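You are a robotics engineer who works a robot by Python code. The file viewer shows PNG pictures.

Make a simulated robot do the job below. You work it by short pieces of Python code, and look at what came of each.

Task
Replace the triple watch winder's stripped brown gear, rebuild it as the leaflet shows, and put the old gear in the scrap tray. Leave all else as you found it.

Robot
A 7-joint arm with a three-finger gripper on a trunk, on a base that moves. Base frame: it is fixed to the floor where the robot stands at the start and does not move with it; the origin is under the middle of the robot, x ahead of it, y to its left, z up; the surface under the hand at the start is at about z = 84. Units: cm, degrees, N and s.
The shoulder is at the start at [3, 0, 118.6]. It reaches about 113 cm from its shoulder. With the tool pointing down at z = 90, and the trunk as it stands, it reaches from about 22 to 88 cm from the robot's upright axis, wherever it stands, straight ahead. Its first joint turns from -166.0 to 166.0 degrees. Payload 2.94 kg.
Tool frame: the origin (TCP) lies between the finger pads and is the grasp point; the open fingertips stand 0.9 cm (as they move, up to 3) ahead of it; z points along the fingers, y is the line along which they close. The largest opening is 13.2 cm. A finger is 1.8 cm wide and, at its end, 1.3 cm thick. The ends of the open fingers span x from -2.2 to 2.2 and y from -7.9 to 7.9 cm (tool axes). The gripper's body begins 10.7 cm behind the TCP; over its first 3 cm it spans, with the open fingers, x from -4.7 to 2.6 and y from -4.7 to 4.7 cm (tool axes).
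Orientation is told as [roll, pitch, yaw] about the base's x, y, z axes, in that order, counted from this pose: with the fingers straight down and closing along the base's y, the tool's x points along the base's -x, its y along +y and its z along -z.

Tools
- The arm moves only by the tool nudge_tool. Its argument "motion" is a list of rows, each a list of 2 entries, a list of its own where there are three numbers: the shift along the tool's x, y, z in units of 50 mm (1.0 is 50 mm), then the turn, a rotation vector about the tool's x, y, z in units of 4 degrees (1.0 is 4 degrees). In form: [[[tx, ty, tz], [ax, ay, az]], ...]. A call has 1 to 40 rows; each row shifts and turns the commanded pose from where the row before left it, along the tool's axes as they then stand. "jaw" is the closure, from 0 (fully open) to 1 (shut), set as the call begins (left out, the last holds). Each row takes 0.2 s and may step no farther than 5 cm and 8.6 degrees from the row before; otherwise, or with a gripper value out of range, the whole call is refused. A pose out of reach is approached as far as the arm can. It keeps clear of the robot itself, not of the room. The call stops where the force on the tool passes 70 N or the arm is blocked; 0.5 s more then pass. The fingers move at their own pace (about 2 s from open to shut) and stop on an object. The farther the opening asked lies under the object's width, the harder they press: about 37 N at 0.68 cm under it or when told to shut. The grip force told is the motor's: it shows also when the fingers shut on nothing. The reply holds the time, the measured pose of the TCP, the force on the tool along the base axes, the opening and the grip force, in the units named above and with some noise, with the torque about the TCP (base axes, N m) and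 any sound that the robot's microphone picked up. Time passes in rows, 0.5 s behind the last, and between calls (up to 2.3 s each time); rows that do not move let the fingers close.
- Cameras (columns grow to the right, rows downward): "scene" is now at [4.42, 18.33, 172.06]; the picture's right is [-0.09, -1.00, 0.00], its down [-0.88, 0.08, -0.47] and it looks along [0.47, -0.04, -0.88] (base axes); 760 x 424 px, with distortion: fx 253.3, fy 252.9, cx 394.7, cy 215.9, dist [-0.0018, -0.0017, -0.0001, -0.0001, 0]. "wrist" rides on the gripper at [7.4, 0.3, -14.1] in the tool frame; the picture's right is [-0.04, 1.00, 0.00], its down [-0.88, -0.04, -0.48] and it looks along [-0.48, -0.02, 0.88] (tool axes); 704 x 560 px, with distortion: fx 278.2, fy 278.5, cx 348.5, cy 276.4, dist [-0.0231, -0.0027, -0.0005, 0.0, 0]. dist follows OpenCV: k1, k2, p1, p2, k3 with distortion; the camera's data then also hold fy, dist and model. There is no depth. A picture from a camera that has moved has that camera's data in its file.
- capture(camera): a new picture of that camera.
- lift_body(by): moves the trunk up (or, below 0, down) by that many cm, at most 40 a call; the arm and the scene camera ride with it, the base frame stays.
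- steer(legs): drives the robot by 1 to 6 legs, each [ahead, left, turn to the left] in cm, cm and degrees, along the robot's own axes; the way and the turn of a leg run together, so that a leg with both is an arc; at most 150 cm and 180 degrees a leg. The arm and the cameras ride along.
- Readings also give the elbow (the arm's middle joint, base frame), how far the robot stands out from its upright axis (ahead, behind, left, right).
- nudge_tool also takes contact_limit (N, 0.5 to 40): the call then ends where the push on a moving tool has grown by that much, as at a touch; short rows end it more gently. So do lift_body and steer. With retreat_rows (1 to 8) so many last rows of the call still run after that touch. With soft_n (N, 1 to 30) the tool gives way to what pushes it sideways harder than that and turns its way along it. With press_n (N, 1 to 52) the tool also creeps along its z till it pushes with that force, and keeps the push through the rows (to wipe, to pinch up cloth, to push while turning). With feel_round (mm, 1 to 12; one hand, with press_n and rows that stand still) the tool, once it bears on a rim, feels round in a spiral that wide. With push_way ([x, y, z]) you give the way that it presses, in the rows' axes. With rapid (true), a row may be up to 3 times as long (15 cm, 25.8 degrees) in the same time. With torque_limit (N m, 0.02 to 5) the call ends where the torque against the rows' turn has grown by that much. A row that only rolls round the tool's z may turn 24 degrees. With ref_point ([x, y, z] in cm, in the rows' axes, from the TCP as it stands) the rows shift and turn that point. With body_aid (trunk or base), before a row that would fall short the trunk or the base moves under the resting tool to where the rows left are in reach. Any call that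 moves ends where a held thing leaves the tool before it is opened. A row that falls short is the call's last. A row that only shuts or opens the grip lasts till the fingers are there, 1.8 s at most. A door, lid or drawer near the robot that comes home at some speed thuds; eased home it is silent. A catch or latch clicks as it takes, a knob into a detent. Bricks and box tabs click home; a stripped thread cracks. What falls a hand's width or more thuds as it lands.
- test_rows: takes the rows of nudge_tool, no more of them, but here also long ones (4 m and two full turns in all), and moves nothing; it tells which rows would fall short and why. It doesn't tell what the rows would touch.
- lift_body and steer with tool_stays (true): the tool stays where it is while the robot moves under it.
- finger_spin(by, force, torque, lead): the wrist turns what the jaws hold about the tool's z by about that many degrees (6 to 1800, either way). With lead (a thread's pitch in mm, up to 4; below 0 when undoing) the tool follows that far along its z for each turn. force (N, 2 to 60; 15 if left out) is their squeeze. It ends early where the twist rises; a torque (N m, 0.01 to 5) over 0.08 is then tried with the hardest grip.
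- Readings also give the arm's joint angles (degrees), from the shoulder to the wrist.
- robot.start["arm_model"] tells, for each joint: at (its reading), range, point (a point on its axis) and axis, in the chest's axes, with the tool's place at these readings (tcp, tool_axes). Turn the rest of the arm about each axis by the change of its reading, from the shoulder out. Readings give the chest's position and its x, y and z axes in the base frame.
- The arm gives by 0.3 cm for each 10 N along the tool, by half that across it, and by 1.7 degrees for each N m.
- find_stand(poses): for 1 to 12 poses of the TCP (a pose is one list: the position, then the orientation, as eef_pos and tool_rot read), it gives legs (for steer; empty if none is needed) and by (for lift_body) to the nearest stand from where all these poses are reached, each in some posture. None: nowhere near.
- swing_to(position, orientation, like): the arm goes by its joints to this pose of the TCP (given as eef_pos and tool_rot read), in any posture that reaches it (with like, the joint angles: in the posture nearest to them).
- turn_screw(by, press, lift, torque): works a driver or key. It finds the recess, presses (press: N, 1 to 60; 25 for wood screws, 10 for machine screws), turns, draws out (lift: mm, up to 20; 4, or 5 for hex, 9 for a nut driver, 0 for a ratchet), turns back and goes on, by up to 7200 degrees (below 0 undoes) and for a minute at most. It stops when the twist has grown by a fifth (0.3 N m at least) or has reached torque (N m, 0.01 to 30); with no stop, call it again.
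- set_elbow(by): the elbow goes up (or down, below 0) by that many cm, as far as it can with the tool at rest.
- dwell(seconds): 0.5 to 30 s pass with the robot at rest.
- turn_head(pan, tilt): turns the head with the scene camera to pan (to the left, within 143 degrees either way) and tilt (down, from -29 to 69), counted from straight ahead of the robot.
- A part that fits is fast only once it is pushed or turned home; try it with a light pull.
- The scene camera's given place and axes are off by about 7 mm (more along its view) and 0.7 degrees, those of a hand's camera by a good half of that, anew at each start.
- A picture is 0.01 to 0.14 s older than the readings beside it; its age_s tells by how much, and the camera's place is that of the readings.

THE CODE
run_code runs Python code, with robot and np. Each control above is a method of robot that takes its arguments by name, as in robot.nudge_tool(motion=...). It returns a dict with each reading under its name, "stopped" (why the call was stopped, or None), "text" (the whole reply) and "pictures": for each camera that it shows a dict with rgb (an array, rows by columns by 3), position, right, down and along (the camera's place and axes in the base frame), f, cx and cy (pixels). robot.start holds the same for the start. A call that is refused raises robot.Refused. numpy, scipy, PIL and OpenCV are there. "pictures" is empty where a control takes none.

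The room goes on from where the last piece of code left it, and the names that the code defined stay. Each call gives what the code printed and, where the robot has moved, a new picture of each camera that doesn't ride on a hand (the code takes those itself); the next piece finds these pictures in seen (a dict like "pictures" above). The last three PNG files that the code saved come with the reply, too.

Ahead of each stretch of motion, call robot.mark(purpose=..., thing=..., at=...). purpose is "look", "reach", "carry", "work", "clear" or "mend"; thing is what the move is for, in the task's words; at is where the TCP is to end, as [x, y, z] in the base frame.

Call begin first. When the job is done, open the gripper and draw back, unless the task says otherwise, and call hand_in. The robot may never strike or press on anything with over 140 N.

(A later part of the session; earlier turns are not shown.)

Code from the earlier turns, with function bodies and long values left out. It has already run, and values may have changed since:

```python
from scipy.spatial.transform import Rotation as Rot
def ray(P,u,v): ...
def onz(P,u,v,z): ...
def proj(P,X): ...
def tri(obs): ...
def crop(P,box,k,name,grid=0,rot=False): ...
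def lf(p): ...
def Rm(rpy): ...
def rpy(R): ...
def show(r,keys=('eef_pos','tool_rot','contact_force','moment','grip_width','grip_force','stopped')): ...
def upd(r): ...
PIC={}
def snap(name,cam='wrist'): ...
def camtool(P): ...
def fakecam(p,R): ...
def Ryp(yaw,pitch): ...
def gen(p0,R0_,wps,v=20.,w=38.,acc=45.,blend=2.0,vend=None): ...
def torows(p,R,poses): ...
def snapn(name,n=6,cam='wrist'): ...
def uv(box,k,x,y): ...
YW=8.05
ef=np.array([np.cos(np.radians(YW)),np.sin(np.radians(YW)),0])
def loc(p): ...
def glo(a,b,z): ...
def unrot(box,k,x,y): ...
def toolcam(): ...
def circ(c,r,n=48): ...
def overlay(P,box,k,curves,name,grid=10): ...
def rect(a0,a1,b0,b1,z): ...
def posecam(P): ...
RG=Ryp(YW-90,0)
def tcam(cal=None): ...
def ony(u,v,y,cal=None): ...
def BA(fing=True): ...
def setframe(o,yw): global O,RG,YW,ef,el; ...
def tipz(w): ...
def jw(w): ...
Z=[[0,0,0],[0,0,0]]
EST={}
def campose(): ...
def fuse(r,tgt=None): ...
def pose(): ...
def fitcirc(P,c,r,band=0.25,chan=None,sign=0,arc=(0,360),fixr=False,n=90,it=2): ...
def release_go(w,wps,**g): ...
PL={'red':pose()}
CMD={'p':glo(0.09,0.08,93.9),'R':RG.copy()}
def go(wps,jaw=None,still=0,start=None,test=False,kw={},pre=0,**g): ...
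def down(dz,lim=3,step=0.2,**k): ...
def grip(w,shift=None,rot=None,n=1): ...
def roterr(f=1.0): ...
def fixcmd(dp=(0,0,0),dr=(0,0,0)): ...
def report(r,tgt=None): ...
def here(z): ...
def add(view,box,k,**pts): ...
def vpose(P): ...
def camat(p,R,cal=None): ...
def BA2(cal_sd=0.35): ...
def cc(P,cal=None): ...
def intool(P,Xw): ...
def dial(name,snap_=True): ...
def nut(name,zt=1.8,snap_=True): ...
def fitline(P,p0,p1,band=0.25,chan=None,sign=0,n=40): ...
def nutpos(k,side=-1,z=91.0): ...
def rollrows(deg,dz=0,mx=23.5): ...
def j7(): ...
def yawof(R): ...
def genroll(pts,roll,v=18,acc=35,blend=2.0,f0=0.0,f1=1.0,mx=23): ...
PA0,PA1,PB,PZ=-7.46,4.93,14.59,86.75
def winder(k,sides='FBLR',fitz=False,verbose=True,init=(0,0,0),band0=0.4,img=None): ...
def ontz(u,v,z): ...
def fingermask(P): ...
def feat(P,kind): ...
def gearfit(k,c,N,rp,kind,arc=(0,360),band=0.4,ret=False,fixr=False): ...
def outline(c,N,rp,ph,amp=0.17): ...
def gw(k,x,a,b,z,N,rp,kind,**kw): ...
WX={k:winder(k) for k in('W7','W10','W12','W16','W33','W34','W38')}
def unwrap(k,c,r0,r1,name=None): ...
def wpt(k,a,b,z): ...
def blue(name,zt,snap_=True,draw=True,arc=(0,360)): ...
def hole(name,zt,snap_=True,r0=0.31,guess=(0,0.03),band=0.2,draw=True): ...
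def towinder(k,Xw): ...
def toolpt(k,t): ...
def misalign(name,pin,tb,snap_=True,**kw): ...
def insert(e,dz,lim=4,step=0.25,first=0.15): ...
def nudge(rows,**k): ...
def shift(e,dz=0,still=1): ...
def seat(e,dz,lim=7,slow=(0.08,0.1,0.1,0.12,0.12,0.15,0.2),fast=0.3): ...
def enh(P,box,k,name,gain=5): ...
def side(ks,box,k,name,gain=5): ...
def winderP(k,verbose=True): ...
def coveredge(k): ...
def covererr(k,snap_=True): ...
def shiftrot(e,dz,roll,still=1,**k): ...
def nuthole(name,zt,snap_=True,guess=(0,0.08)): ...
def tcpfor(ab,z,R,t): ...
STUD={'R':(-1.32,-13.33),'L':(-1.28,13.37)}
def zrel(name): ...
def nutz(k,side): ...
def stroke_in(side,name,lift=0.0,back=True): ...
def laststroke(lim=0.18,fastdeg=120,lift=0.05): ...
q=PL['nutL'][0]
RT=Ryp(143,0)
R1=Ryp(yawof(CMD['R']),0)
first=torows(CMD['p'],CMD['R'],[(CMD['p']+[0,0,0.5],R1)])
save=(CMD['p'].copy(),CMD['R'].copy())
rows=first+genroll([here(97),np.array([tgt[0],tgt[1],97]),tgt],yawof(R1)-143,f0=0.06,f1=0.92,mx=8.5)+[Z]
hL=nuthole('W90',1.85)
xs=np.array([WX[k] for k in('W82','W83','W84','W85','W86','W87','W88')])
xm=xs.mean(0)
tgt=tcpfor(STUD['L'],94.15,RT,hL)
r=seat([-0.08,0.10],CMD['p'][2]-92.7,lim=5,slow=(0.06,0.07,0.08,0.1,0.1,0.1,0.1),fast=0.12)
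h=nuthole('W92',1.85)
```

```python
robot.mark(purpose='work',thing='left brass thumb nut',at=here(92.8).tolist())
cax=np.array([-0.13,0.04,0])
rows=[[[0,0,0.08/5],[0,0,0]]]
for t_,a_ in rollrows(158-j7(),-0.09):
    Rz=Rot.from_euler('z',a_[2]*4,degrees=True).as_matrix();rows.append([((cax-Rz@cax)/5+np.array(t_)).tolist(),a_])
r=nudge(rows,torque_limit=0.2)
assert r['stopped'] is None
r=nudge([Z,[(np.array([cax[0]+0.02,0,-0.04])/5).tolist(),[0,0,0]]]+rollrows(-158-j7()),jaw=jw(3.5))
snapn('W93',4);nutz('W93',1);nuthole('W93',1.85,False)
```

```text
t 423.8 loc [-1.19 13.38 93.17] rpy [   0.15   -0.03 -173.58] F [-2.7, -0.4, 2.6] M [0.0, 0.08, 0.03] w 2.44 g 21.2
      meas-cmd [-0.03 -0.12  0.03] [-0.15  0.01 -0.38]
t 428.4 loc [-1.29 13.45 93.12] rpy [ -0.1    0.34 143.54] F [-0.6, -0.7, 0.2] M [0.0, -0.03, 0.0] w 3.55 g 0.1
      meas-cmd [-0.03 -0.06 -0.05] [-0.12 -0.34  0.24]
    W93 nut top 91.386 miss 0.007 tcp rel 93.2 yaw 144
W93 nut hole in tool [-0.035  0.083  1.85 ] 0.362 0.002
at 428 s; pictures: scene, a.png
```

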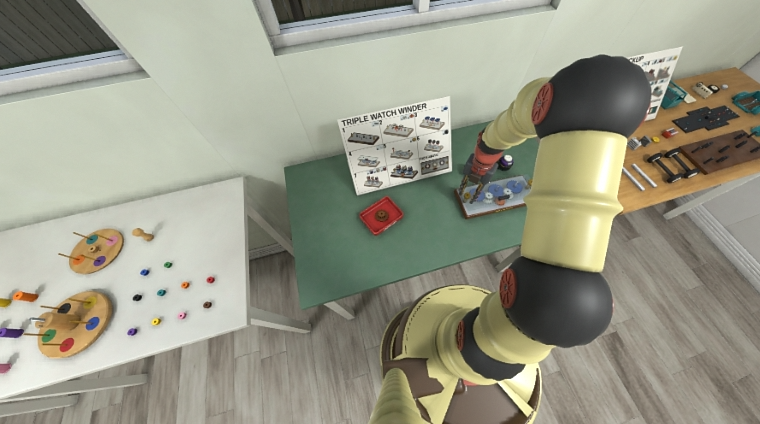

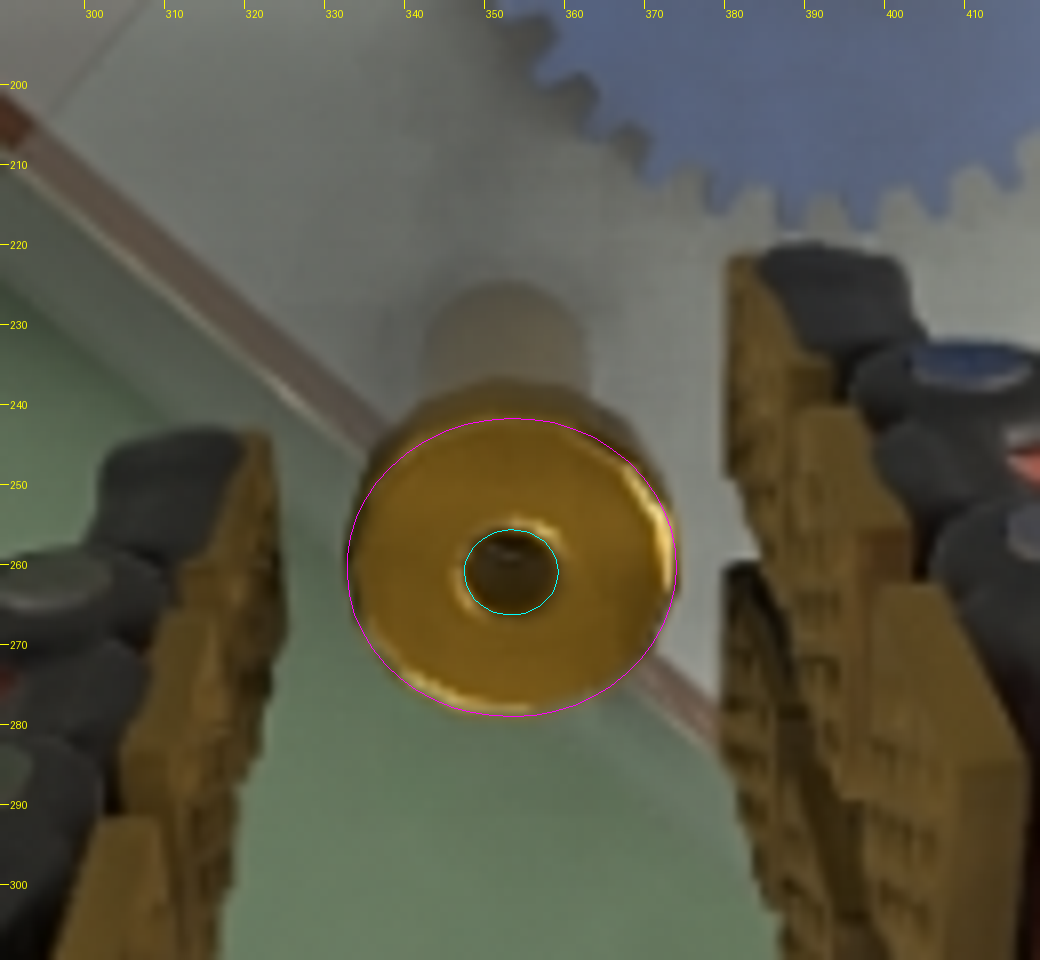

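```python
robot.mark(purpose='work',thing='left brass thumb nut',at=[float(x) for x in CMD['p']-np.array([0,0,0.2])])
ok=stroke_in(1,'W94')
print(ok,j7(),loc(CMD['p']))
```

```text
t 432.7 loc [-1.24 13.38 93.03] rpy [  -0.1    -0.17 -173.66] F [0.2, 0.6, 2.6] M [-0.01, -0.02, 0.03] w 2.45 g 20.9
      meas-cmd [ 0.03 -0.13 -0.06] [ 0.08  0.18 -0.16]
t 436.8 loc [-1.25 13.42 93.  ] rpy [ -0.11   0.27 143.07] F [0.5, 0.3, -0.2] M [0.01, -0.01, 0.01] w 3.54 g 0.1
      meas-cmd [ 0.02 -0.09 -0.08] [-0.08 -0.28  0.27]
    W94 nut top 91.292 miss 0.005 tcp rel 93.13 yaw 143
True -158.2 [-1.26656109 13.50795101 93.08480438]
at 437 s; pictures: scene
```

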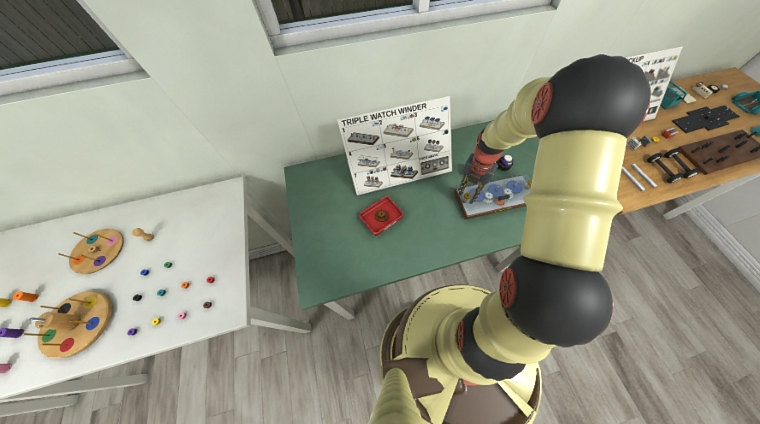

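```python
ok=stroke_in(1,'W95')
print(ok,j7(),loc(CMD['p']))
```

```text
t 441.1 loc [-1.27 13.46 92.93] rpy [  -0.01   -0.05 -173.42] F [-0.7, -2.7, 0.7] M [0.02, 0.1, 0.02] w 2.44 g 21.1
      meas-cmd [ 0.   -0.05 -0.07] [ 0.    0.05 -0.02]
t 445.2 loc [-1.27 13.5  92.9 ] rpy [ -0.03  -0.03 143.22] F [0.7, -0.2, -0.4] M [-0.01, 0.01, -0.01] w 3.53 g 0.0
      meas-cmd [-0.   -0.01 -0.09] [0.04 0.01 0.22]
    W95 nut top 91.21 miss 0.02 tcp rel 92.99 yaw 143
True -158.4 [-1.26656109 13.50795101 92.99680438]
at 445 s; pictures: scene
```

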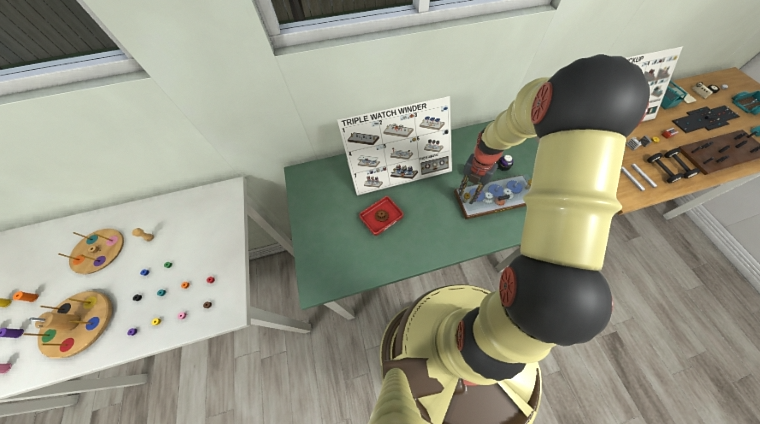

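```python
ok=stroke_in(1,'W96',lift=0.08)
print(ok,j7(),loc(CMD['p']))
```

```text
t 450.2 loc [-1.33 13.47 92.83] rpy [   0.14    0.23 -173.53] F [-1.5, -0.3, 3.1] M [0.06, -0.02, 0.03] w 2.45 g 20.5
      meas-cmd [-0.06 -0.04 -0.16] [-0.12 -0.25 -0.13]
t 454.4 loc [-1.25 13.49 92.72] rpy [ -0.06  -0.16 143.07] F [-0.2, -1.2, 0.6] M [0.02, -0.02, 0.04] w 3.54 g 0.0
      meas-cmd [ 0.01 -0.02 -0.27] [0.14 0.09 0.07]
    W96 nut top 91.136 miss 0.005 tcp rel 92.76 yaw 143
True -158.6 [-1.26656109 13.50795101 92.98880438]
at 454 s; pictures: scene
```

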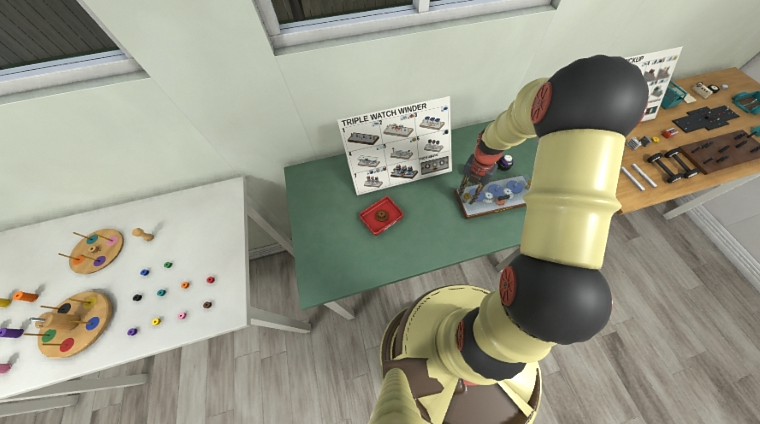

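```python
r=laststroke(lift=0.2)
print(r['stopped']);print(r['text'])
```

```text
t 460.8 loc [-1.37 13.49 92.95] rpy [ -0.08  -0.11 -67.78] F [-1.4, -0.3, -0.1] M [0.0, 0.06, -0.06] w 2.4 g 21.6
    stopped in row 27: the torque grew by the amount asked; the commanded pose is now the measured one
      meas-cmd [-0.11 -0.02  0.  ] [-0.12  0.05 14.55]
turned 211.4
stopped in row 27: the torque grew by the amount asked; the commanded pose is now the measured one
clock: 460.8
eef_pos: [58.47, 2.53, 92.94]
tool_rot: [0.0, -0.2, -67.8]
contact_force: [-1.4, -0.3, -0.1]
moment: [0.0, 0.06, -0.06]
grip_width: 2.4
grip_force: 21.6
joint angles: [15.2, 12.0, 37.2, 96.5, -0.1, 34.1, 52.8]
elbow: [32.24, 9.6, 151.83]
joints allow a turn about the tool's z of: [120.0, -220.0]
trunk travel left (down, up): [-24.9, 29.1]
robot x, y, heading: [5.52, 15.64, -0.0]
stands out: [58.8, 28.9, 27.2, 27.0]
chest position: [6.33, 15.86, 118.48]
chest axes: [[1.0, 0.0019, -0.0043], [-0.0019, 1.0, 0.0002], [0.0043, -0.0002, 1.0]]
head pan, tilt: [-5.4, 61.7]
stopped in row 27: the torque grew by the amount asked; the commanded pose is now the measured one
at 461 s; pictures: scene
```

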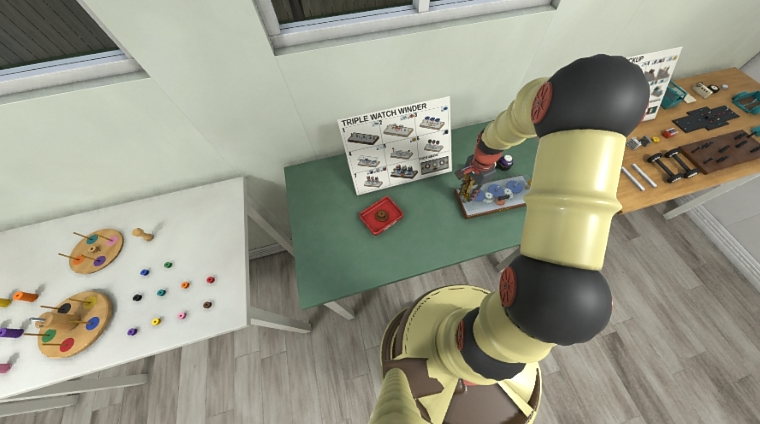

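```python
CMD['p'],_=pose();CMD['R']=EST['R'].copy()
r=nudge([[[0,0,0],[0,0,1.5/4]]]*3+[Z]*2)
print(r['text'])
snapn('W97',3);nutz('W97',1)
from PIL import Image
Image.fromarray(PIC['W97']['rgb']).save('/tmp/w97.png')
```

```text
t 461.9 loc [-1.36 13.46 92.92] rpy [  0.04  -0.05 -71.81] F [0.0, 2.3, 0.6] M [0.1, -0.01, 0.14] w 2.4 g 21.6
    mean force: [0.34, 2.51, -0.06]
      meas-cmd [ 0.02 -0.04 -0.03] [ 0.09 -0.08  0.47]
clock: 461.9
eef_pos: [58.5, 2.55, 92.95]
tool_rot: [0.0, -0.1, -71.9]
contact_force: [0.0, 2.3, 0.6]
mean force: [0.34, 2.51, -0.06]
moment: [0.1, -0.01, 0.14]
grip_width: 2.4
grip_force: 21.6
joint angles: [15.3, 12.0, 37.2, 96.5, 0.2, 34.1, 56.4]
elbow: [32.24, 9.6, 151.83]
joints allow a turn about the tool's z of: [110.0, -230.0]
trunk travel left (down, up): [-24.9, 29.1]
robot x, y, heading: [5.52, 15.64, -0.0]
stands out: [58.9, 28.9, 27.3, 27.0]
chest position: [6.36, 15.92, 118.48]
chest axes: [[1.0, 0.0021, -0.0045], [-0.0021, 1.0, -0.0003], [0.0045, 0.0003, 1.0]]
head pan, tilt: [-5.4, 61.7]
    W97 nut top 91.107 miss 0.005 tcp rel 92.97 yaw -72
at 462 s; pictures: scene, w97.png
```

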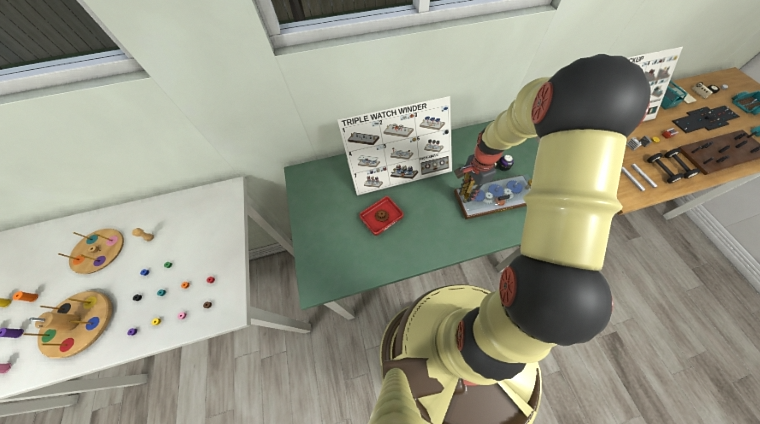

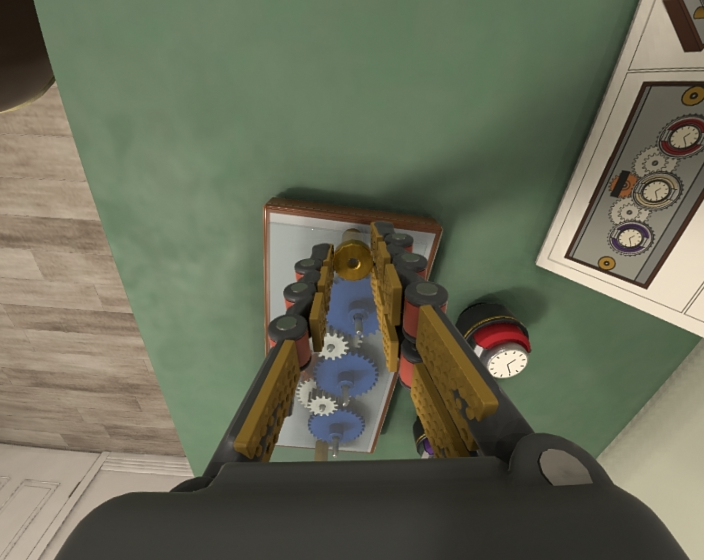

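```python
print([k for k in PIC if k[0]=='W'][:30])
im=np.hstack([PIC[k]['rgb'] for k in ['W5','W9','W13']]);Image.fromarray(im).save('/tmp/ref.png')
```

```text
['W0', 'W1', 'W2', 'W3', 'W4', 'W5', 'W6', 'W7', 'W8', 'W9', 'W10', 'W11', 'W12', 'W13', 'W14', 'W15', 'W16', 'W17', 'W18', 'W19', 'W20', 'W21', 'W22', 'W23', 'W24', 'W25', 'W26', 'W27', 'W28', 'W29']
at 462 s; pictures: none, as the robot has not moved
```

View /tmp/ref.png

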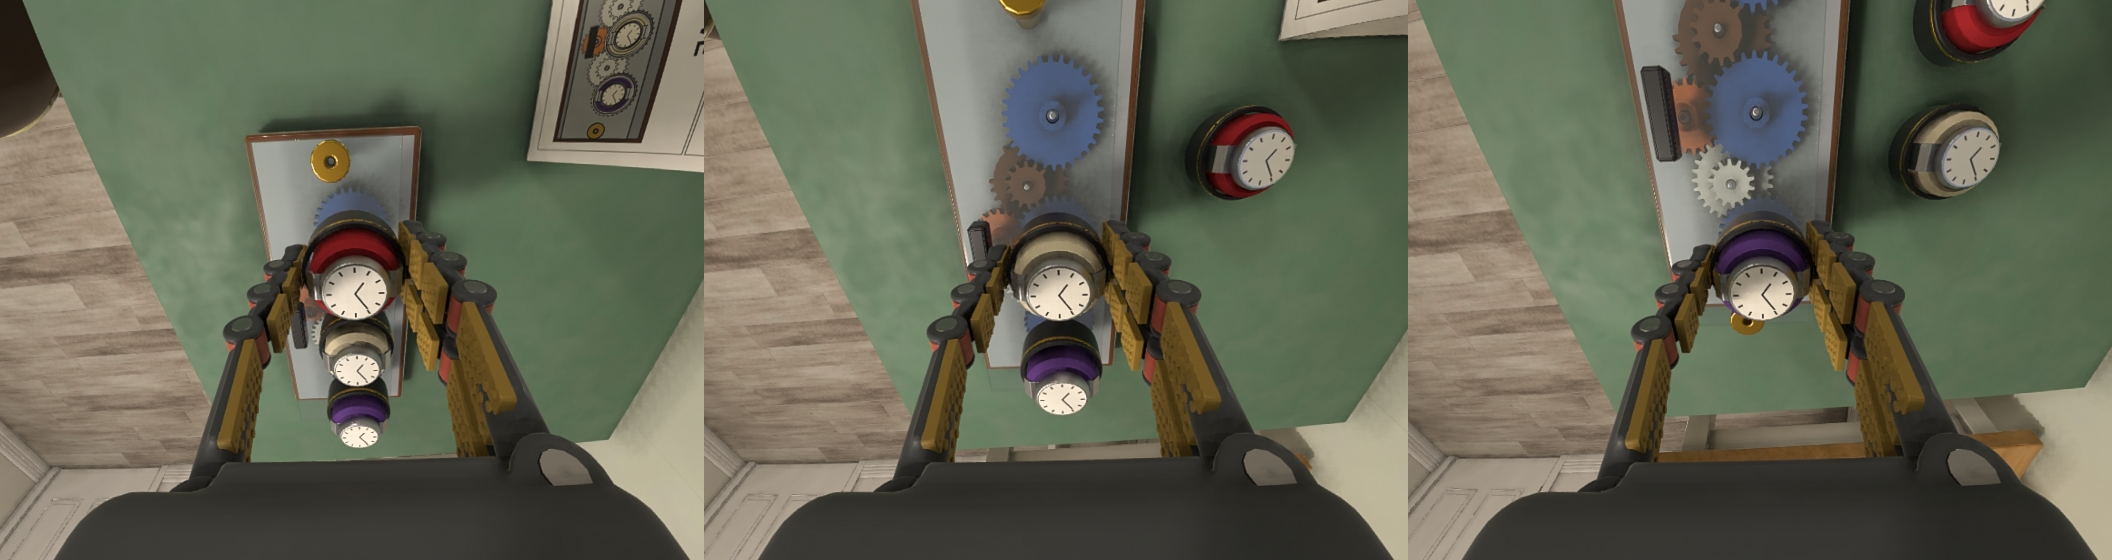

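```python
def winderC(k,which,verbose=True):
    """winder pose for a cup picture: b from the blue wheel to the left of the cup (or the left edge for red)"""
    if which=='red':
        x=winder(k,sides='FBL',fitz=True,verbose=False,band0=0.5)
    else:
        bb={'cream':8.0,'purple':0.0}[which]
        x=winder(k,sides='FB',fitz=True,verbose=False,band0=0.5);x[1]=0
        C,r_,ph,am,fr=gearfit(k,glo(x[0]-0.05-np.radians(x[2])*bb,bb,87.95+x[3]),30,2.92,'blue');x[1]=loc(C)[1]-bb
        WX[k]=x
        if verbose: print('   wheel',towinder(k,C).round(3),round(r_,3),round(am,2))
    WX[k]=x
    if verbose: print(k,'winder',x.round(3))
    return x
REF={}
for k,w in [('W4','red'),('W5','red'),('W9','cream'),('W13','purple')]:
    x=winderC(k,w);t=dial(k,snap_=False);p,R=vpose(PIC[k])
    print('   tcp',towinder(k,p).round(3),'rel z',round(p[2]-x[3],3),'dial',towinder(k,toolpt(k,t)).round(3),'mouth',towinder(k,toolpt(k,[t[0],t[1],4.0])).round(3),'rpy',PIC[k]['rot'])
    x2=winder(k,fitz=True,band0=0.5)
```

```text
W4 winder [ 0.186  0.086 -0.086  0.04 ]
W4 dial in tool [ 0.104 -0.053 -2.   ] 1.583 0.012
   tcp [-0.041  7.932 93.998] rel z 93.958 dial [-0.092  8.031 95.998] mouth [-0.098  8.047 89.998] rpy [ -0.1   0.2 -81.8]
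W4 winder [ 0.186  0.086 -0.086  0.038] {'F': 67, 'B': 102, 'L': 41, 'R': 3} res 0.01
W5 winder [ 0.146  0.099 -0.081 -0.02 ]
W5 dial in tool [ 0.037  0.07  -2.   ] 1.565 0.009
   tcp [-0.101  8.006 96.385] rel z 96.405 dial [-0.039  8.038 98.385] mouth [-0.016  8.051 92.386] rpy [  0.2   0.1 -81.7]
W5 winder [ 0.146  0.099 -0.081 -0.019] {'F': 61, 'B': 79, 'L': 41, 'R': 1} res 0.01
   wheel [-0.051  8.    87.846] 2.943 0.16
W9 winder [ 0.17   0.043 -0.016 -0.104]
W9 dial in tool [-0.053  0.072 -2.   ] 1.533 0.007
   tcp [-0.124  0.162 94.011] rel z 94.114 dial [-0.057  0.116 96.011] mouth [-0.041  0.097 90.011] rpy [  0.1  -0.2 -81.5]
W9 winder [ 0.171  0.018 -0.016 -0.106] {'F': 55, 'B': 74, 'L': 0, 'R': 1} res 0.007
   wheel [-0.044 -0.    87.91 ] 2.938 0.15
W13 winder [ 0.295  0.002 -0.028 -0.04 ]
W13 dial in tool [-0.004  0.036 -2.   ] 1.553 0.005
   tcp [-0.093 -8.011 93.866] rel z 93.906 dial [-0.047 -8.02  95.866] mouth [-0.077 -8.006 89.866] rpy [ -0.3   0.1 -81.7]
W13 winder [ 0.295 -0.033 -0.005 -0.039] {'F': 44, 'B': 52, 'L': 0, 'R': 6} res 0.005
at 462 s; pictures: none, as the robot has not moved
```

```python
REF={'red':dict(ab=(-0.06,8.05),r=1.565),'cream':dict(ab=(-0.045,0.085),r=1.533),'purple':dict(ab=(-0.065,-8.01),r=1.553)}
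robot.mark(purpose='clear',thing='left brass thumb nut',at=[float(x) for x in here(96.5)])
r=grip(4.0,[0,0,-0.1])
pp=PL['purple'][0];print(loc(pp))
tg=np.array([pp[0],pp[1],94.0])
robot.mark(purpose='reach',thing='black cup with the purple cushion',at=[float(pp[0]),float(pp[1]),88.2])
R1=Ryp(yawof(CMD['R']),0)
r=go([(here(97.3),R1),(np.array([pp[0],pp[1],97.3])+ (here(97.3)-np.array([pp[0],pp[1],97.3]))*0.1,RG),(tg,RG)],jaw=jw(8.0),v=18,acc=35,blend=2.0,still=1)
P=snapn('W98',3);Image.fromarray(P['rgb']).save('w98.png')
p,R=vpose(P);c,rad,e=fitcirc(cc(P),np.array([pp[0],pp[1],pp[2]+2.0]),1.55,band=0.35,sign=-1,it=3);print(loc(c),rad,e,loc(p))
```

```text
t 462.8 loc [-1.45 13.5  93.02] rpy [  0.02   0.03 -71.83] F [-0.5, 0.9, -0.1] M [0.03, -0.01, 0.02] w 4.06 g 0.2
      meas-cmd [-0.07  0.01 -0.03] [ 0.16 -0.05  0.45]
[ 12.80758367 -10.48158516  88.10641045]
t 466.7 loc [ 12.87 -10.51  94.14] rpy [  0.21  -0.27 -81.18] F [0.6, 0.2, 0.5] M [0.02, -0.03, -0.01] w 8.05 g 0.1
      meas-cmd [ 0.06 -0.03  0.14] [-0.23 -0.24  0.45]
[ 12.71675773 -10.66815899  90.10641045] 1.5619475014211015 0.010359394835306783 [ 12.87206051 -10.51288167  94.13502746]
at 467 s; pictures: scene, w98.png
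```

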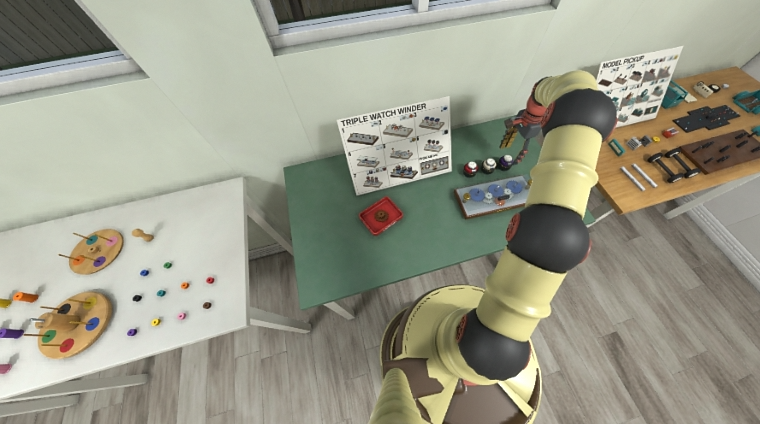

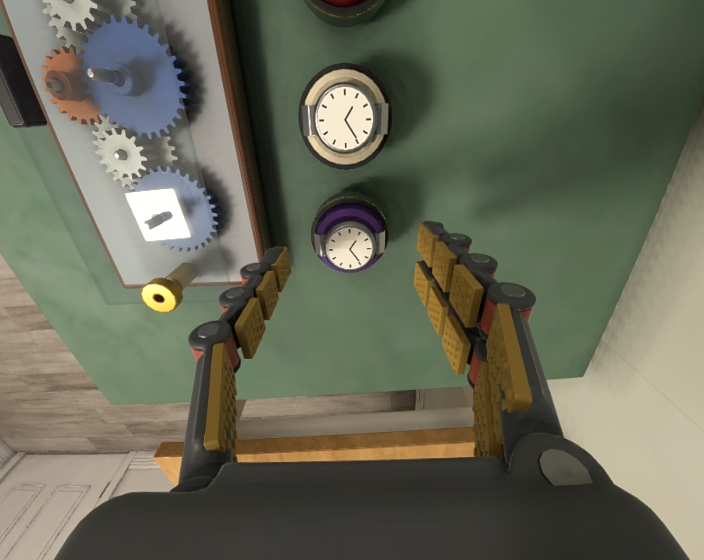

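```python
print(PA0,PA1,PB)
r=go([glo(12.68,-10.62,88.2)],v=10,acc=25,still=1)
r=grip(5.15)
t=dial('W99');Image.fromarray(PIC['W99']['rgb']).save('w99.png')
```

```text
-7.46 4.93 14.59
t 468.3 loc [ 12.87 -10.67  88.21] rpy [  0.17  -0.22 -81.16] F [-0.5, -1.1, 0.1] M [0.01, -0.02, -0.03] w 8.05 g 0.0
      meas-cmd [ 0.19 -0.05  0.01] [-0.19 -0.2   0.47]
t 469.8 loc [ 12.85 -10.65  88.23] rpy [  0.13  -0.13 -81.16] F [1.4, -1.3, 0.7] M [-0.05, 0.01, 0.02] w 5.81 g 28.1
    mean force: [-0.08, -0.03, 0.21]
      meas-cmd [ 0.17 -0.03  0.03] [-0.11 -0.15  0.47]
W99 dial in tool [ 0.216  0.049 -2.   ] 1.529 0.005
at 470 s; pictures: scene, w99.png
```

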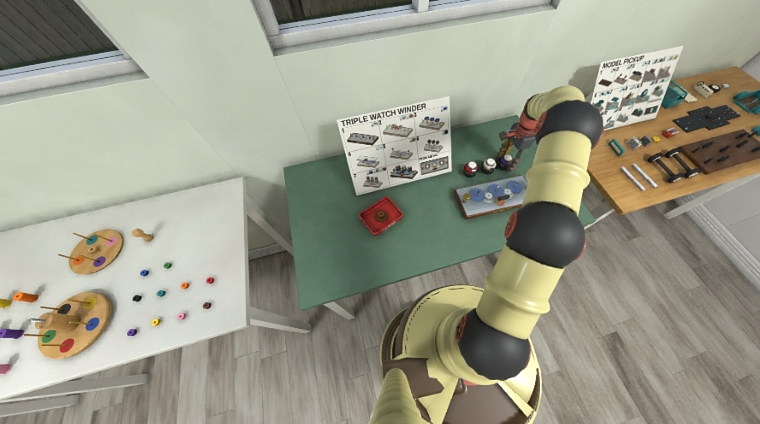

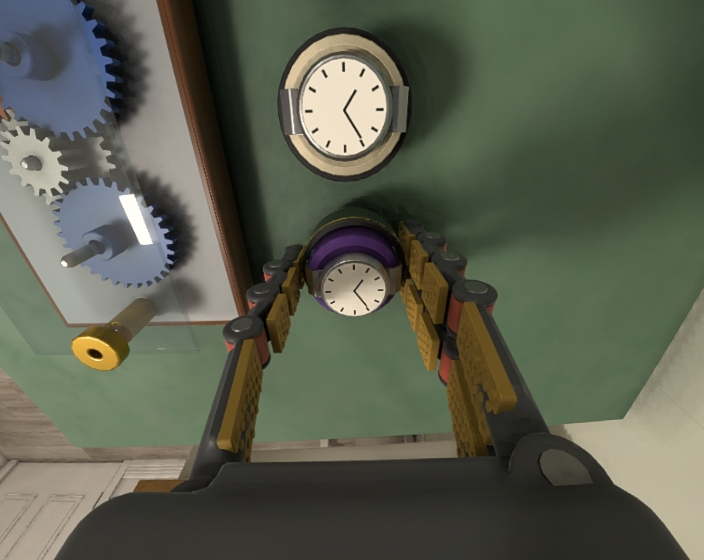

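```python
def cupin(name,which,snap_=True):
    t=dial(name,snap_);P=PIC[name];p,R=vpose(P);Q=cc(P);c,rad,e=fitcirc(Q,p+R@np.array([0,0,-2.0]),1.55,band=0.35,sign=-1,it=3)
    s=REF[which]['r']/rad;o=R.T@(Q['position']-p);d=o+s*(t-o);print('   scaled dial',d.round(3));return d
def cuperr(name,which,d=None):
    snapn(name,4);x=winderC(name,which)
    dd=cupin(name,which,False)
    if d is None: d=dd
    m=towinder(name,toolpt(name,[d[0],d[1],d[2]+6.0]));e=np.array(REF[which]['ab'])-m[:2]
    print(name,'mouth',m.round(3),'rel z',round(m[2]-x[3],3),'error',e.round(3));Image.fromarray(PIC[name]['rgb']).save(name+'.png');return e,dd
d=cupin('W99','purple',False)
tg=tcpfor(REF['purple']['ab'],96.0,RG,d)
robot.mark(purpose='carry',thing='black cup with the purple cushion',at=[float(tg[0]),float(tg[1]),94.1])
h=here(97.0);u=np.array([tg[0],tg[1],97.0])
r=go([h,u+(h-u)*0.1,tg],v=15,acc=30,blend=2.0,still=2)
e,d2=cuperr('W100','purple')
```

```text
W99 dial in tool [ 0.216  0.049 -2.   ] 1.529 0.005
   scaled dial [ 0.101  0.049 -1.814]
t 472.5 loc [ 0.23 -8.2  96.07] rpy [ -0.03  -0.09 -81.14] F [0.7, -0.5, -2.1] M [0.01, 0.0, 0.01] w 5.81 g 27.7
    mean force: [0.0, -0.12, -1.53]
      meas-cmd [ 0.34 -0.09  0.07] [-0.09  0.01  0.49]
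   wheel [-0.014  0.    87.907] 2.932 0.14
W100 winder [ 0.101 -0.138  0.027 -0.043]
W100 dial in tool [ 0.217  0.045 -2.   ] 1.529 0.004
   scaled dial [ 0.104  0.045 -1.818]
W100 mouth [ 0.164 -7.965 91.888] rel z 91.931 error [-0.229 -0.045]
at 473 s; pictures: scene, W100.png
```

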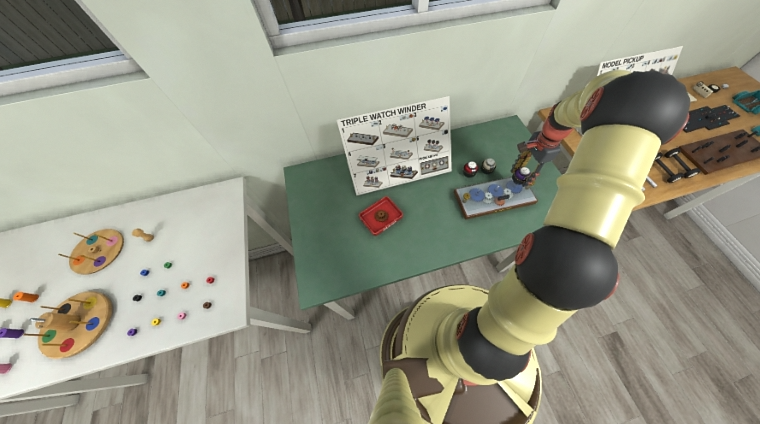

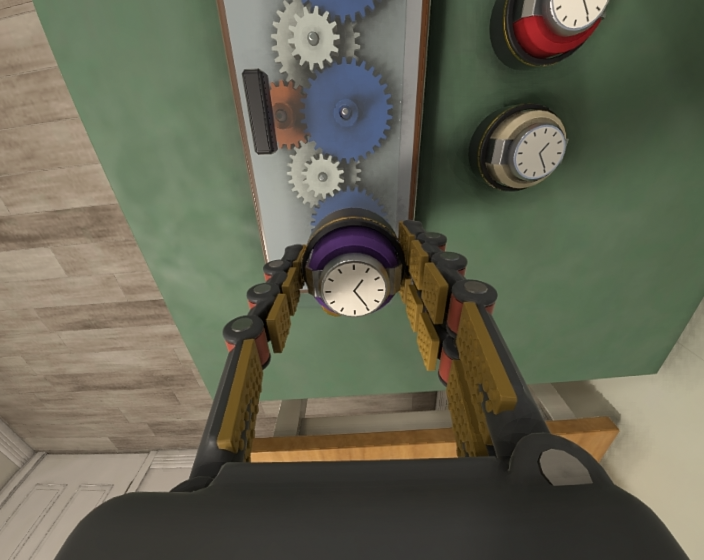

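```python
r=shift(e*0.8,-0.45,still=2)
e,d2=cuperr('W101','purple')
```

```text
t 473.2 loc [ 0.02 -8.3  95.6 ] rpy [  0.    -0.03 -81.16] F [-0.2, 0.5, -0.9] M [0.02, 0.02, -0.01] w 5.81 g 27.8
    mean force: [0.19, 0.3, -1.89]
      meas-cmd [ 0.32 -0.15  0.05] [-0.03 -0.01  0.47]
   wheel [-0.008 -0.    87.877] 2.93 0.14
W101 winder [ 0.1   -0.167 -0.003 -0.073]
W101 dial in tool [ 0.217  0.046 -2.   ] 1.529 0.004
   scaled dial [ 0.103  0.045 -1.815]
W101 mouth [-0.033 -8.03  91.413] rel z 91.486 error [-0.032  0.02 ]
at 473 s; pictures: scene, W101.png
```

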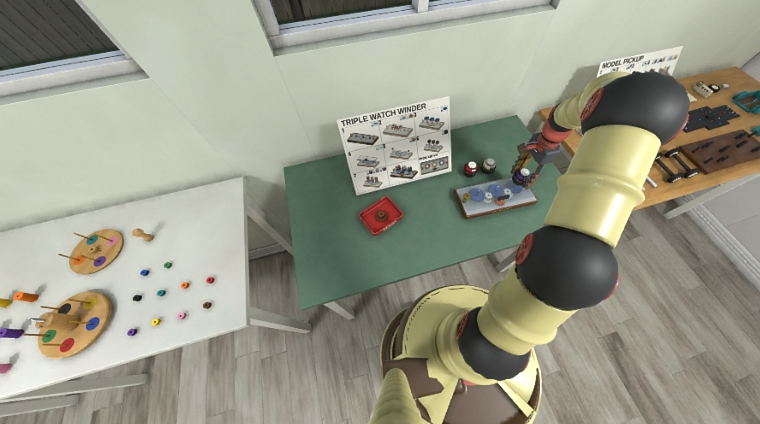

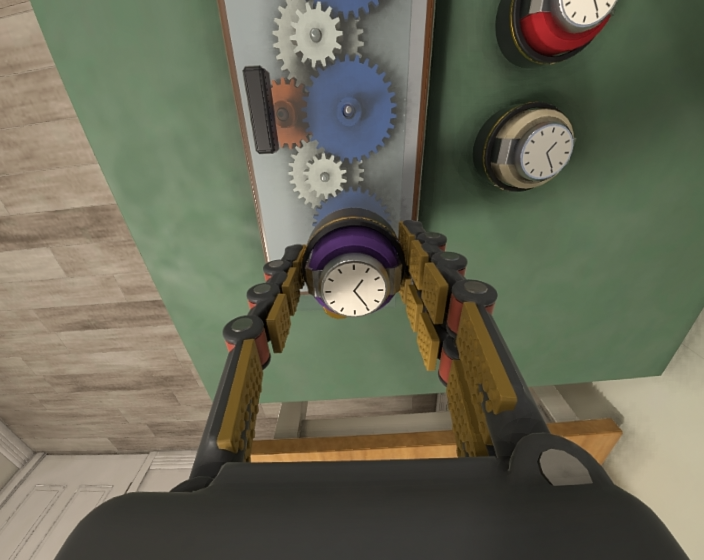

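```python
r=seat(e*0.6,2.1,lim=12,slow=(0.1,0.1,0.1,0.12,0.12,0.15,0.15),fast=0.2)
print(r['text'])
e,d2=cuperr('W102','purple')
```

```text
t 476.4 loc [-0.03 -8.29 94.  ] rpy [  0.06  -0.18 -81.14] F [2.5, -1.9, 9.0] M [0.04, 0.11, 0.02] w 5.81 g 27.9
    heard: snap
      meas-cmd [ 0.28 -0.16  0.55] [-0.17 -0.09  0.49]
clock: 476.4
eef_pos: [62.95, -18.84, 93.97]
tool_rot: [0.0, -0.2, -81.2]
contact_force: [2.5, -1.9, 9.0]
moment: [0.04, 0.11, 0.02]
grip_width: 5.81
grip_force: 27.9
joint angles: [32.8, 27.1, 29.8, 77.4, 0.0, 45.2, 48.5]
elbow: [35.12, -0.91, 146.99]
joints allow a turn about the tool's z of: [120.0, -220.0]
trunk travel left (down, up): [-24.9, 29.1]
robot x, y, heading: [5.52, 15.64, -0.0]
stands out: [63.6, 28.9, 27.0, 40.9]
chest position: [6.39, 15.67, 118.53]
chest axes: [[1.0, 0.0019, -0.0042], [-0.0019, 1.0, 0.0017], [0.0042, -0.0017, 1.0]]
head pan, tilt: [-5.4, 61.7]
heard: snap
   wheel [-0.01   0.    87.855] 2.932 0.15
W102 winder [ 0.065 -0.208  0.047 -0.095]
W102 dial in tool [ 0.21   0.05  -2.001] 1.53 0.004
   scaled dial [ 0.102  0.05  -1.825]
W102 mouth [-0.052 -7.997 89.825] rel z 89.92 error [-0.013 -0.013]
at 476 s; pictures: scene, W102.png
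```

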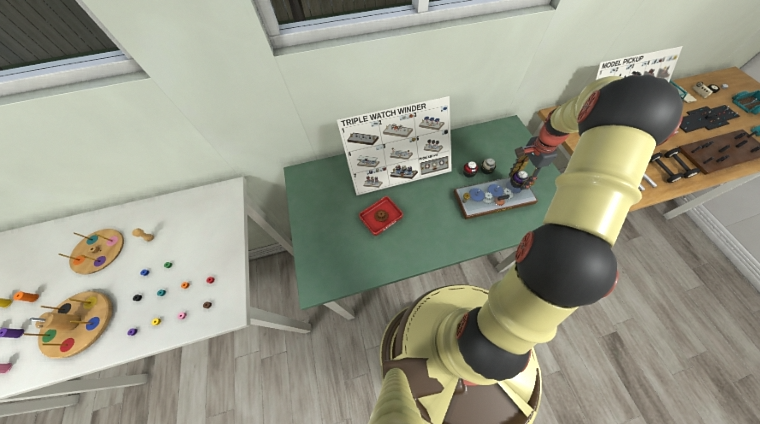

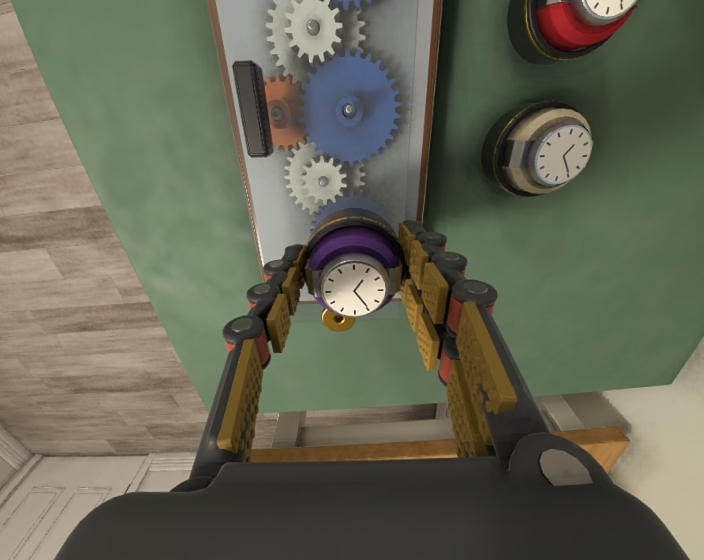

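```python
robot.mark(purpose='work',thing='black cup with the purple cushion',at=[float(x) for x in here(94.1)])
def up(dz,n=2,still=3):
    v=CMD['R'].T@np.array([0,0,dz/n])/5
    return nudge([[v.tolist(),[0,0,0]]]*n+[Z]*still)
r=up(0.66,3)
e,d2=cuperr('W103','purple')
```

```text
t 477.7 loc [-0.03 -8.3  94.  ] rpy [  0.06  -0.2  -81.14] F [6.5, -4.5, -4.6] M [-0.06, -0.07, -0.03] w 5.81 g 28.6
    mean force: [5.27, -3.47, -4.64]
      meas-cmd [ 0.28 -0.16 -0.11] [-0.19 -0.09  0.48]
   wheel [-0.009  0.    87.862] 2.933 0.15
W103 winder [ 0.066 -0.206  0.048 -0.088]
W103 dial in tool [ 0.206  0.054 -2.001] 1.529 0.004
   scaled dial [ 0.094  0.054 -1.821]
W103 mouth [-0.048 -8.009 89.823] rel z 89.911 error [-0.017 -0.001]
at 478 s; pictures: scene, W103.png
```

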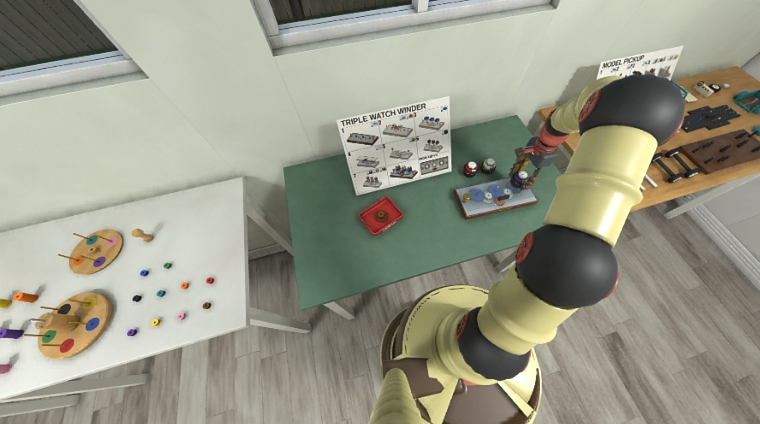

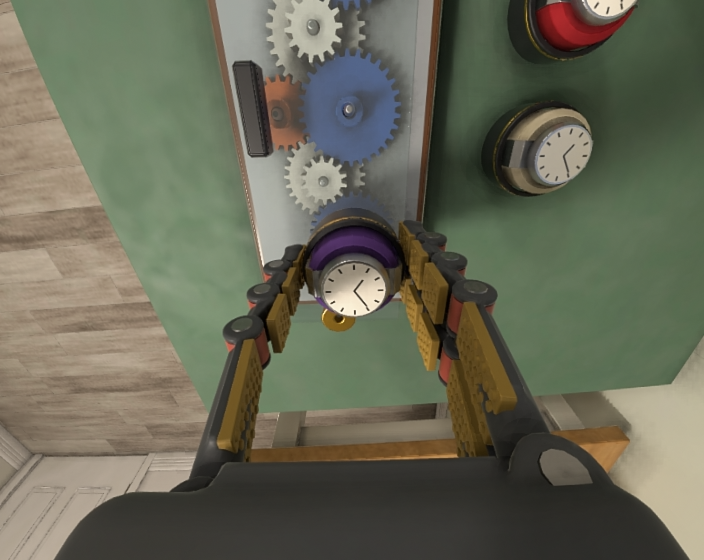

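```python
fixcmd((0.19,-0.08,0),(0,0,0.47))
robot.mark(purpose='clear',thing='black cup with the purple cushion',at=[float(x) for x in here(99.5)])
r=grip(8.0,[0,0,0.1])
pp=PL['cream'][0];print(loc(pp))
# where the parked cups stand, from the picture taken on the way to the purple cup
for k in ['W98','W99']:
    c,rad,e=fitcirc(cc(k),np.array([pp[0],pp[1],90.1]),1.55,band=0.4,sign=-1,it=3);print(k,loc(c).round(3),round(rad,3),round(e,3))
tg=np.array([pp[0],pp[1],94.0])
robot.mark(purpose='reach',thing='black cup with the cream cushion',at=[float(pp[0]),float(pp[1]),88.2])
h=here(100.0);u=np.array([pp[0],pp[1],99.6])
r=go([h,u+(h-u)*0.12,tg],v=18,acc=35,blend=1.8,still=1)
P=snapn('W104',3);Image.fromarray(P['rgb']).save('w104.png')
p,R=vpose(P);c,rad,e=fitcirc(cc(P),np.array([pp[0],pp[1],90.1]),1.55,band=0.35,sign=-1,it=3);print(loc(c),rad,e,loc(p))
```

```text
t 478.9 loc [-0.09 -8.1  94.05] rpy [  0.05  -0.22 -81.16] F [-0.2, 0.5, 1.1] M [0.0, 0.02, 0.02] w 7.99 g 0.0
      meas-cmd [0.03 0.11 0.04] [-0.21 -0.08 -0.  ]
[12.63951476 -2.58576068 88.3380189 ]
W98 [12.635 -2.851 90.1  ] 1.599 0.014
W99 [12.634 -2.742 90.1  ] 1.586 0.015
t 481.5 loc [12.62 -2.52 93.95] rpy [  0.06  -0.07 -81.7 ] F [-0.3, -0.3, -0.3] M [0.0, -0.01, 0.0] w 7.99 g 0.1
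      meas-cmd [-0.02  0.07 -0.05] [-0.06 -0.07 -0.08]
[12.64247534 -2.73830506 90.1       ] 1.5568014519571802 0.009328941716278532 [12.62282375 -2.51752348 93.95212716]
at 482 s; pictures: scene, w104.png
```

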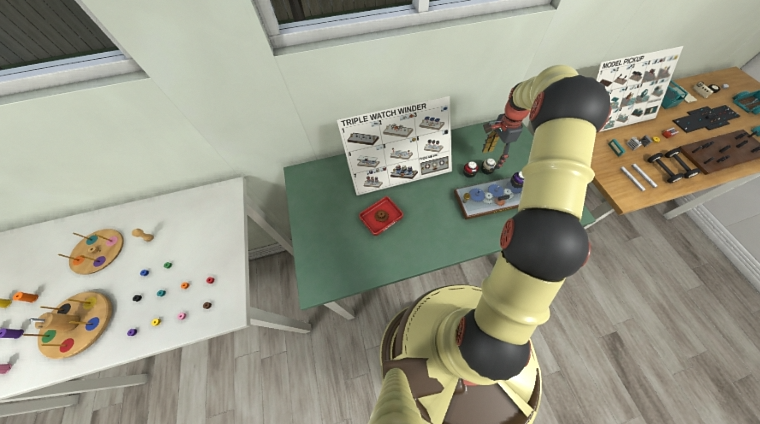

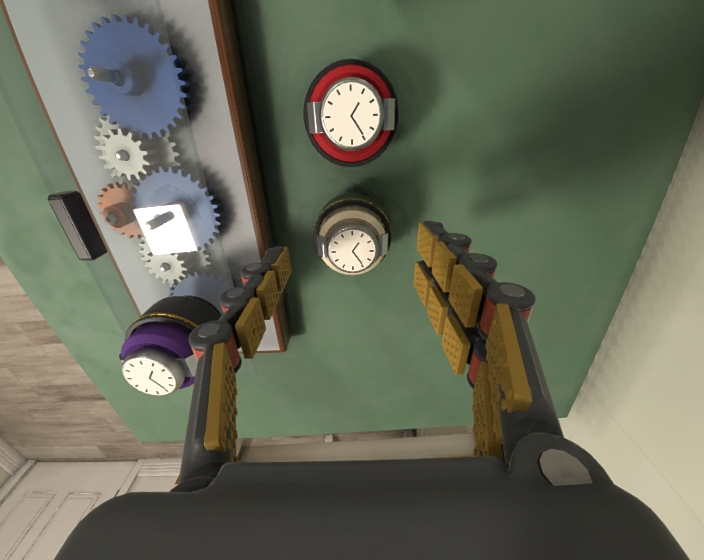

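```python
r=go([glo(12.59,-2.70,88.22)],v=10,acc=25,still=1)
r=grip(5.15)
d=cupin('W105','cream')
assert 5.6<r['grip_width']<6.0 and abs(d[0])<0.45
tg=tcpfor(REF['cream']['ab'],95.85+ (d[2]+2.0),RG,d)+0.06*ef
robot.mark(purpose='carry',thing='black cup with the cream cushion',at=[float(tg[0]),float(tg[1]),94.1])
h=here(97.0);u=np.array([tg[0],tg[1],97.0])
r=go([h,u+(h-u)*0.1,tg],v=15,acc=30,blend=2.0,still=2)
e,d2=cuperr('W106','cream')
```

```text
t 483.1 loc [12.62 -2.78 88.21] rpy [ -0.05  -0.08 -81.63] F [0.0, 0.0, -0.7] M [-0.01, -0.01, -0.01] w 7.99 g 0.0
      meas-cmd [ 0.03 -0.08 -0.01] [-0.09  0.04  0.  ]
t 484.6 loc [12.62 -2.74 88.16] rpy [  0.18  -0.01 -81.64] F [-0.9, 0.0, 0.0] M [-0.02, 0.06, -0.01] w 5.79 g 28.3
    mean force: [-0.3, -0.26, 0.36]
      meas-cmd [ 0.03 -0.04 -0.06] [ 0.01 -0.18 -0.01]
W105 dial in tool [ 0.155  0.055 -2.   ] 1.534 0.004
   scaled dial [ 0.159  0.055 -2.006]
t 487.3 loc [-0.01  0.04 95.82] rpy [  0.06   0.02 -81.63] F [0.4, -0.3, -1.4] M [0.03, -0.04, -0.03] w 5.79 g 21.7
    mean force: [0.05, -0.4, -1.48]
      meas-cmd [ 0.03  0.11 -0.02] [ 0.03 -0.05 -0.  ]
   wheel [-0.045  8.    87.89 ] 2.938 0.15
W106 winder [-0.015 -0.099  0.024 -0.06 ]
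W106 dial in tool [ 0.148  0.049 -2.   ] 1.541 0.007
   scaled dial [ 0.186  0.049 -2.06 ]
W106 mouth [ 0.06   0.324 91.882] rel z 91.942 error [-0.105 -0.239]
at 487 s; pictures: scene, W106.png
```

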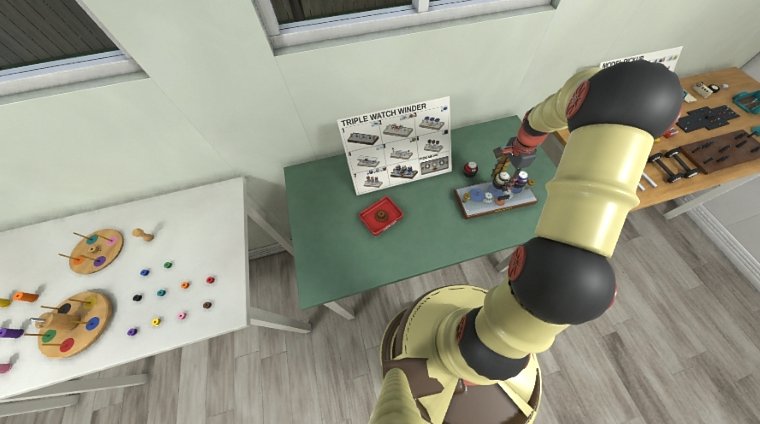

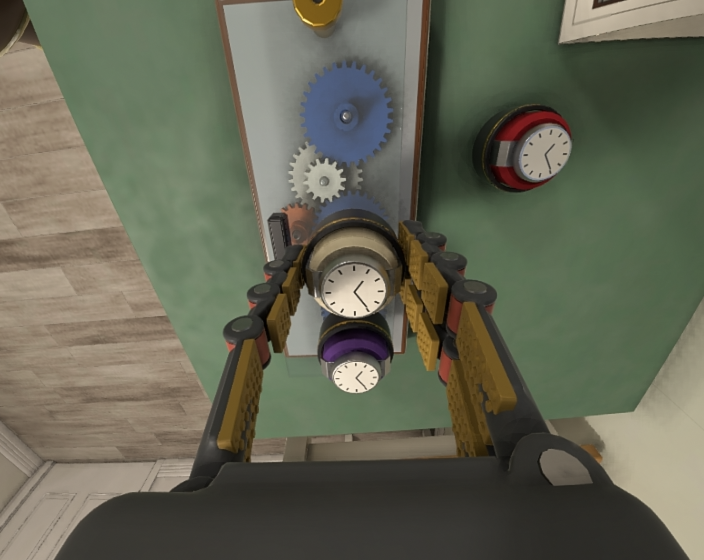

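```python
r=shift(e*0.8,-0.45,still=2)
e,d2=cuperr('W107','cream')
```

```text
t 488.0 loc [-0.02 -0.13 95.42] rpy [  0.09   0.01 -81.7 ] F [1.4, -0.1, -1.9] M [0.03, -0.01, -0.02] w 5.79 g 22.2
    mean force: [0.03, -0.72, -1.52]
      meas-cmd [0.11 0.14 0.03] [ 0.02 -0.09 -0.07]
   wheel [-0.048  8.    87.884] 2.937 0.16
W107 winder [ 0.045 -0.088 -0.023 -0.066]
W107 dial in tool [ 0.148  0.051 -2.   ] 1.54 0.006
   scaled dial [ 0.181  0.051 -2.053]
W107 mouth [-0.003  0.139 91.477] rel z 91.543 error [-0.042 -0.054]
at 488 s; pictures: scene, W107.png
```

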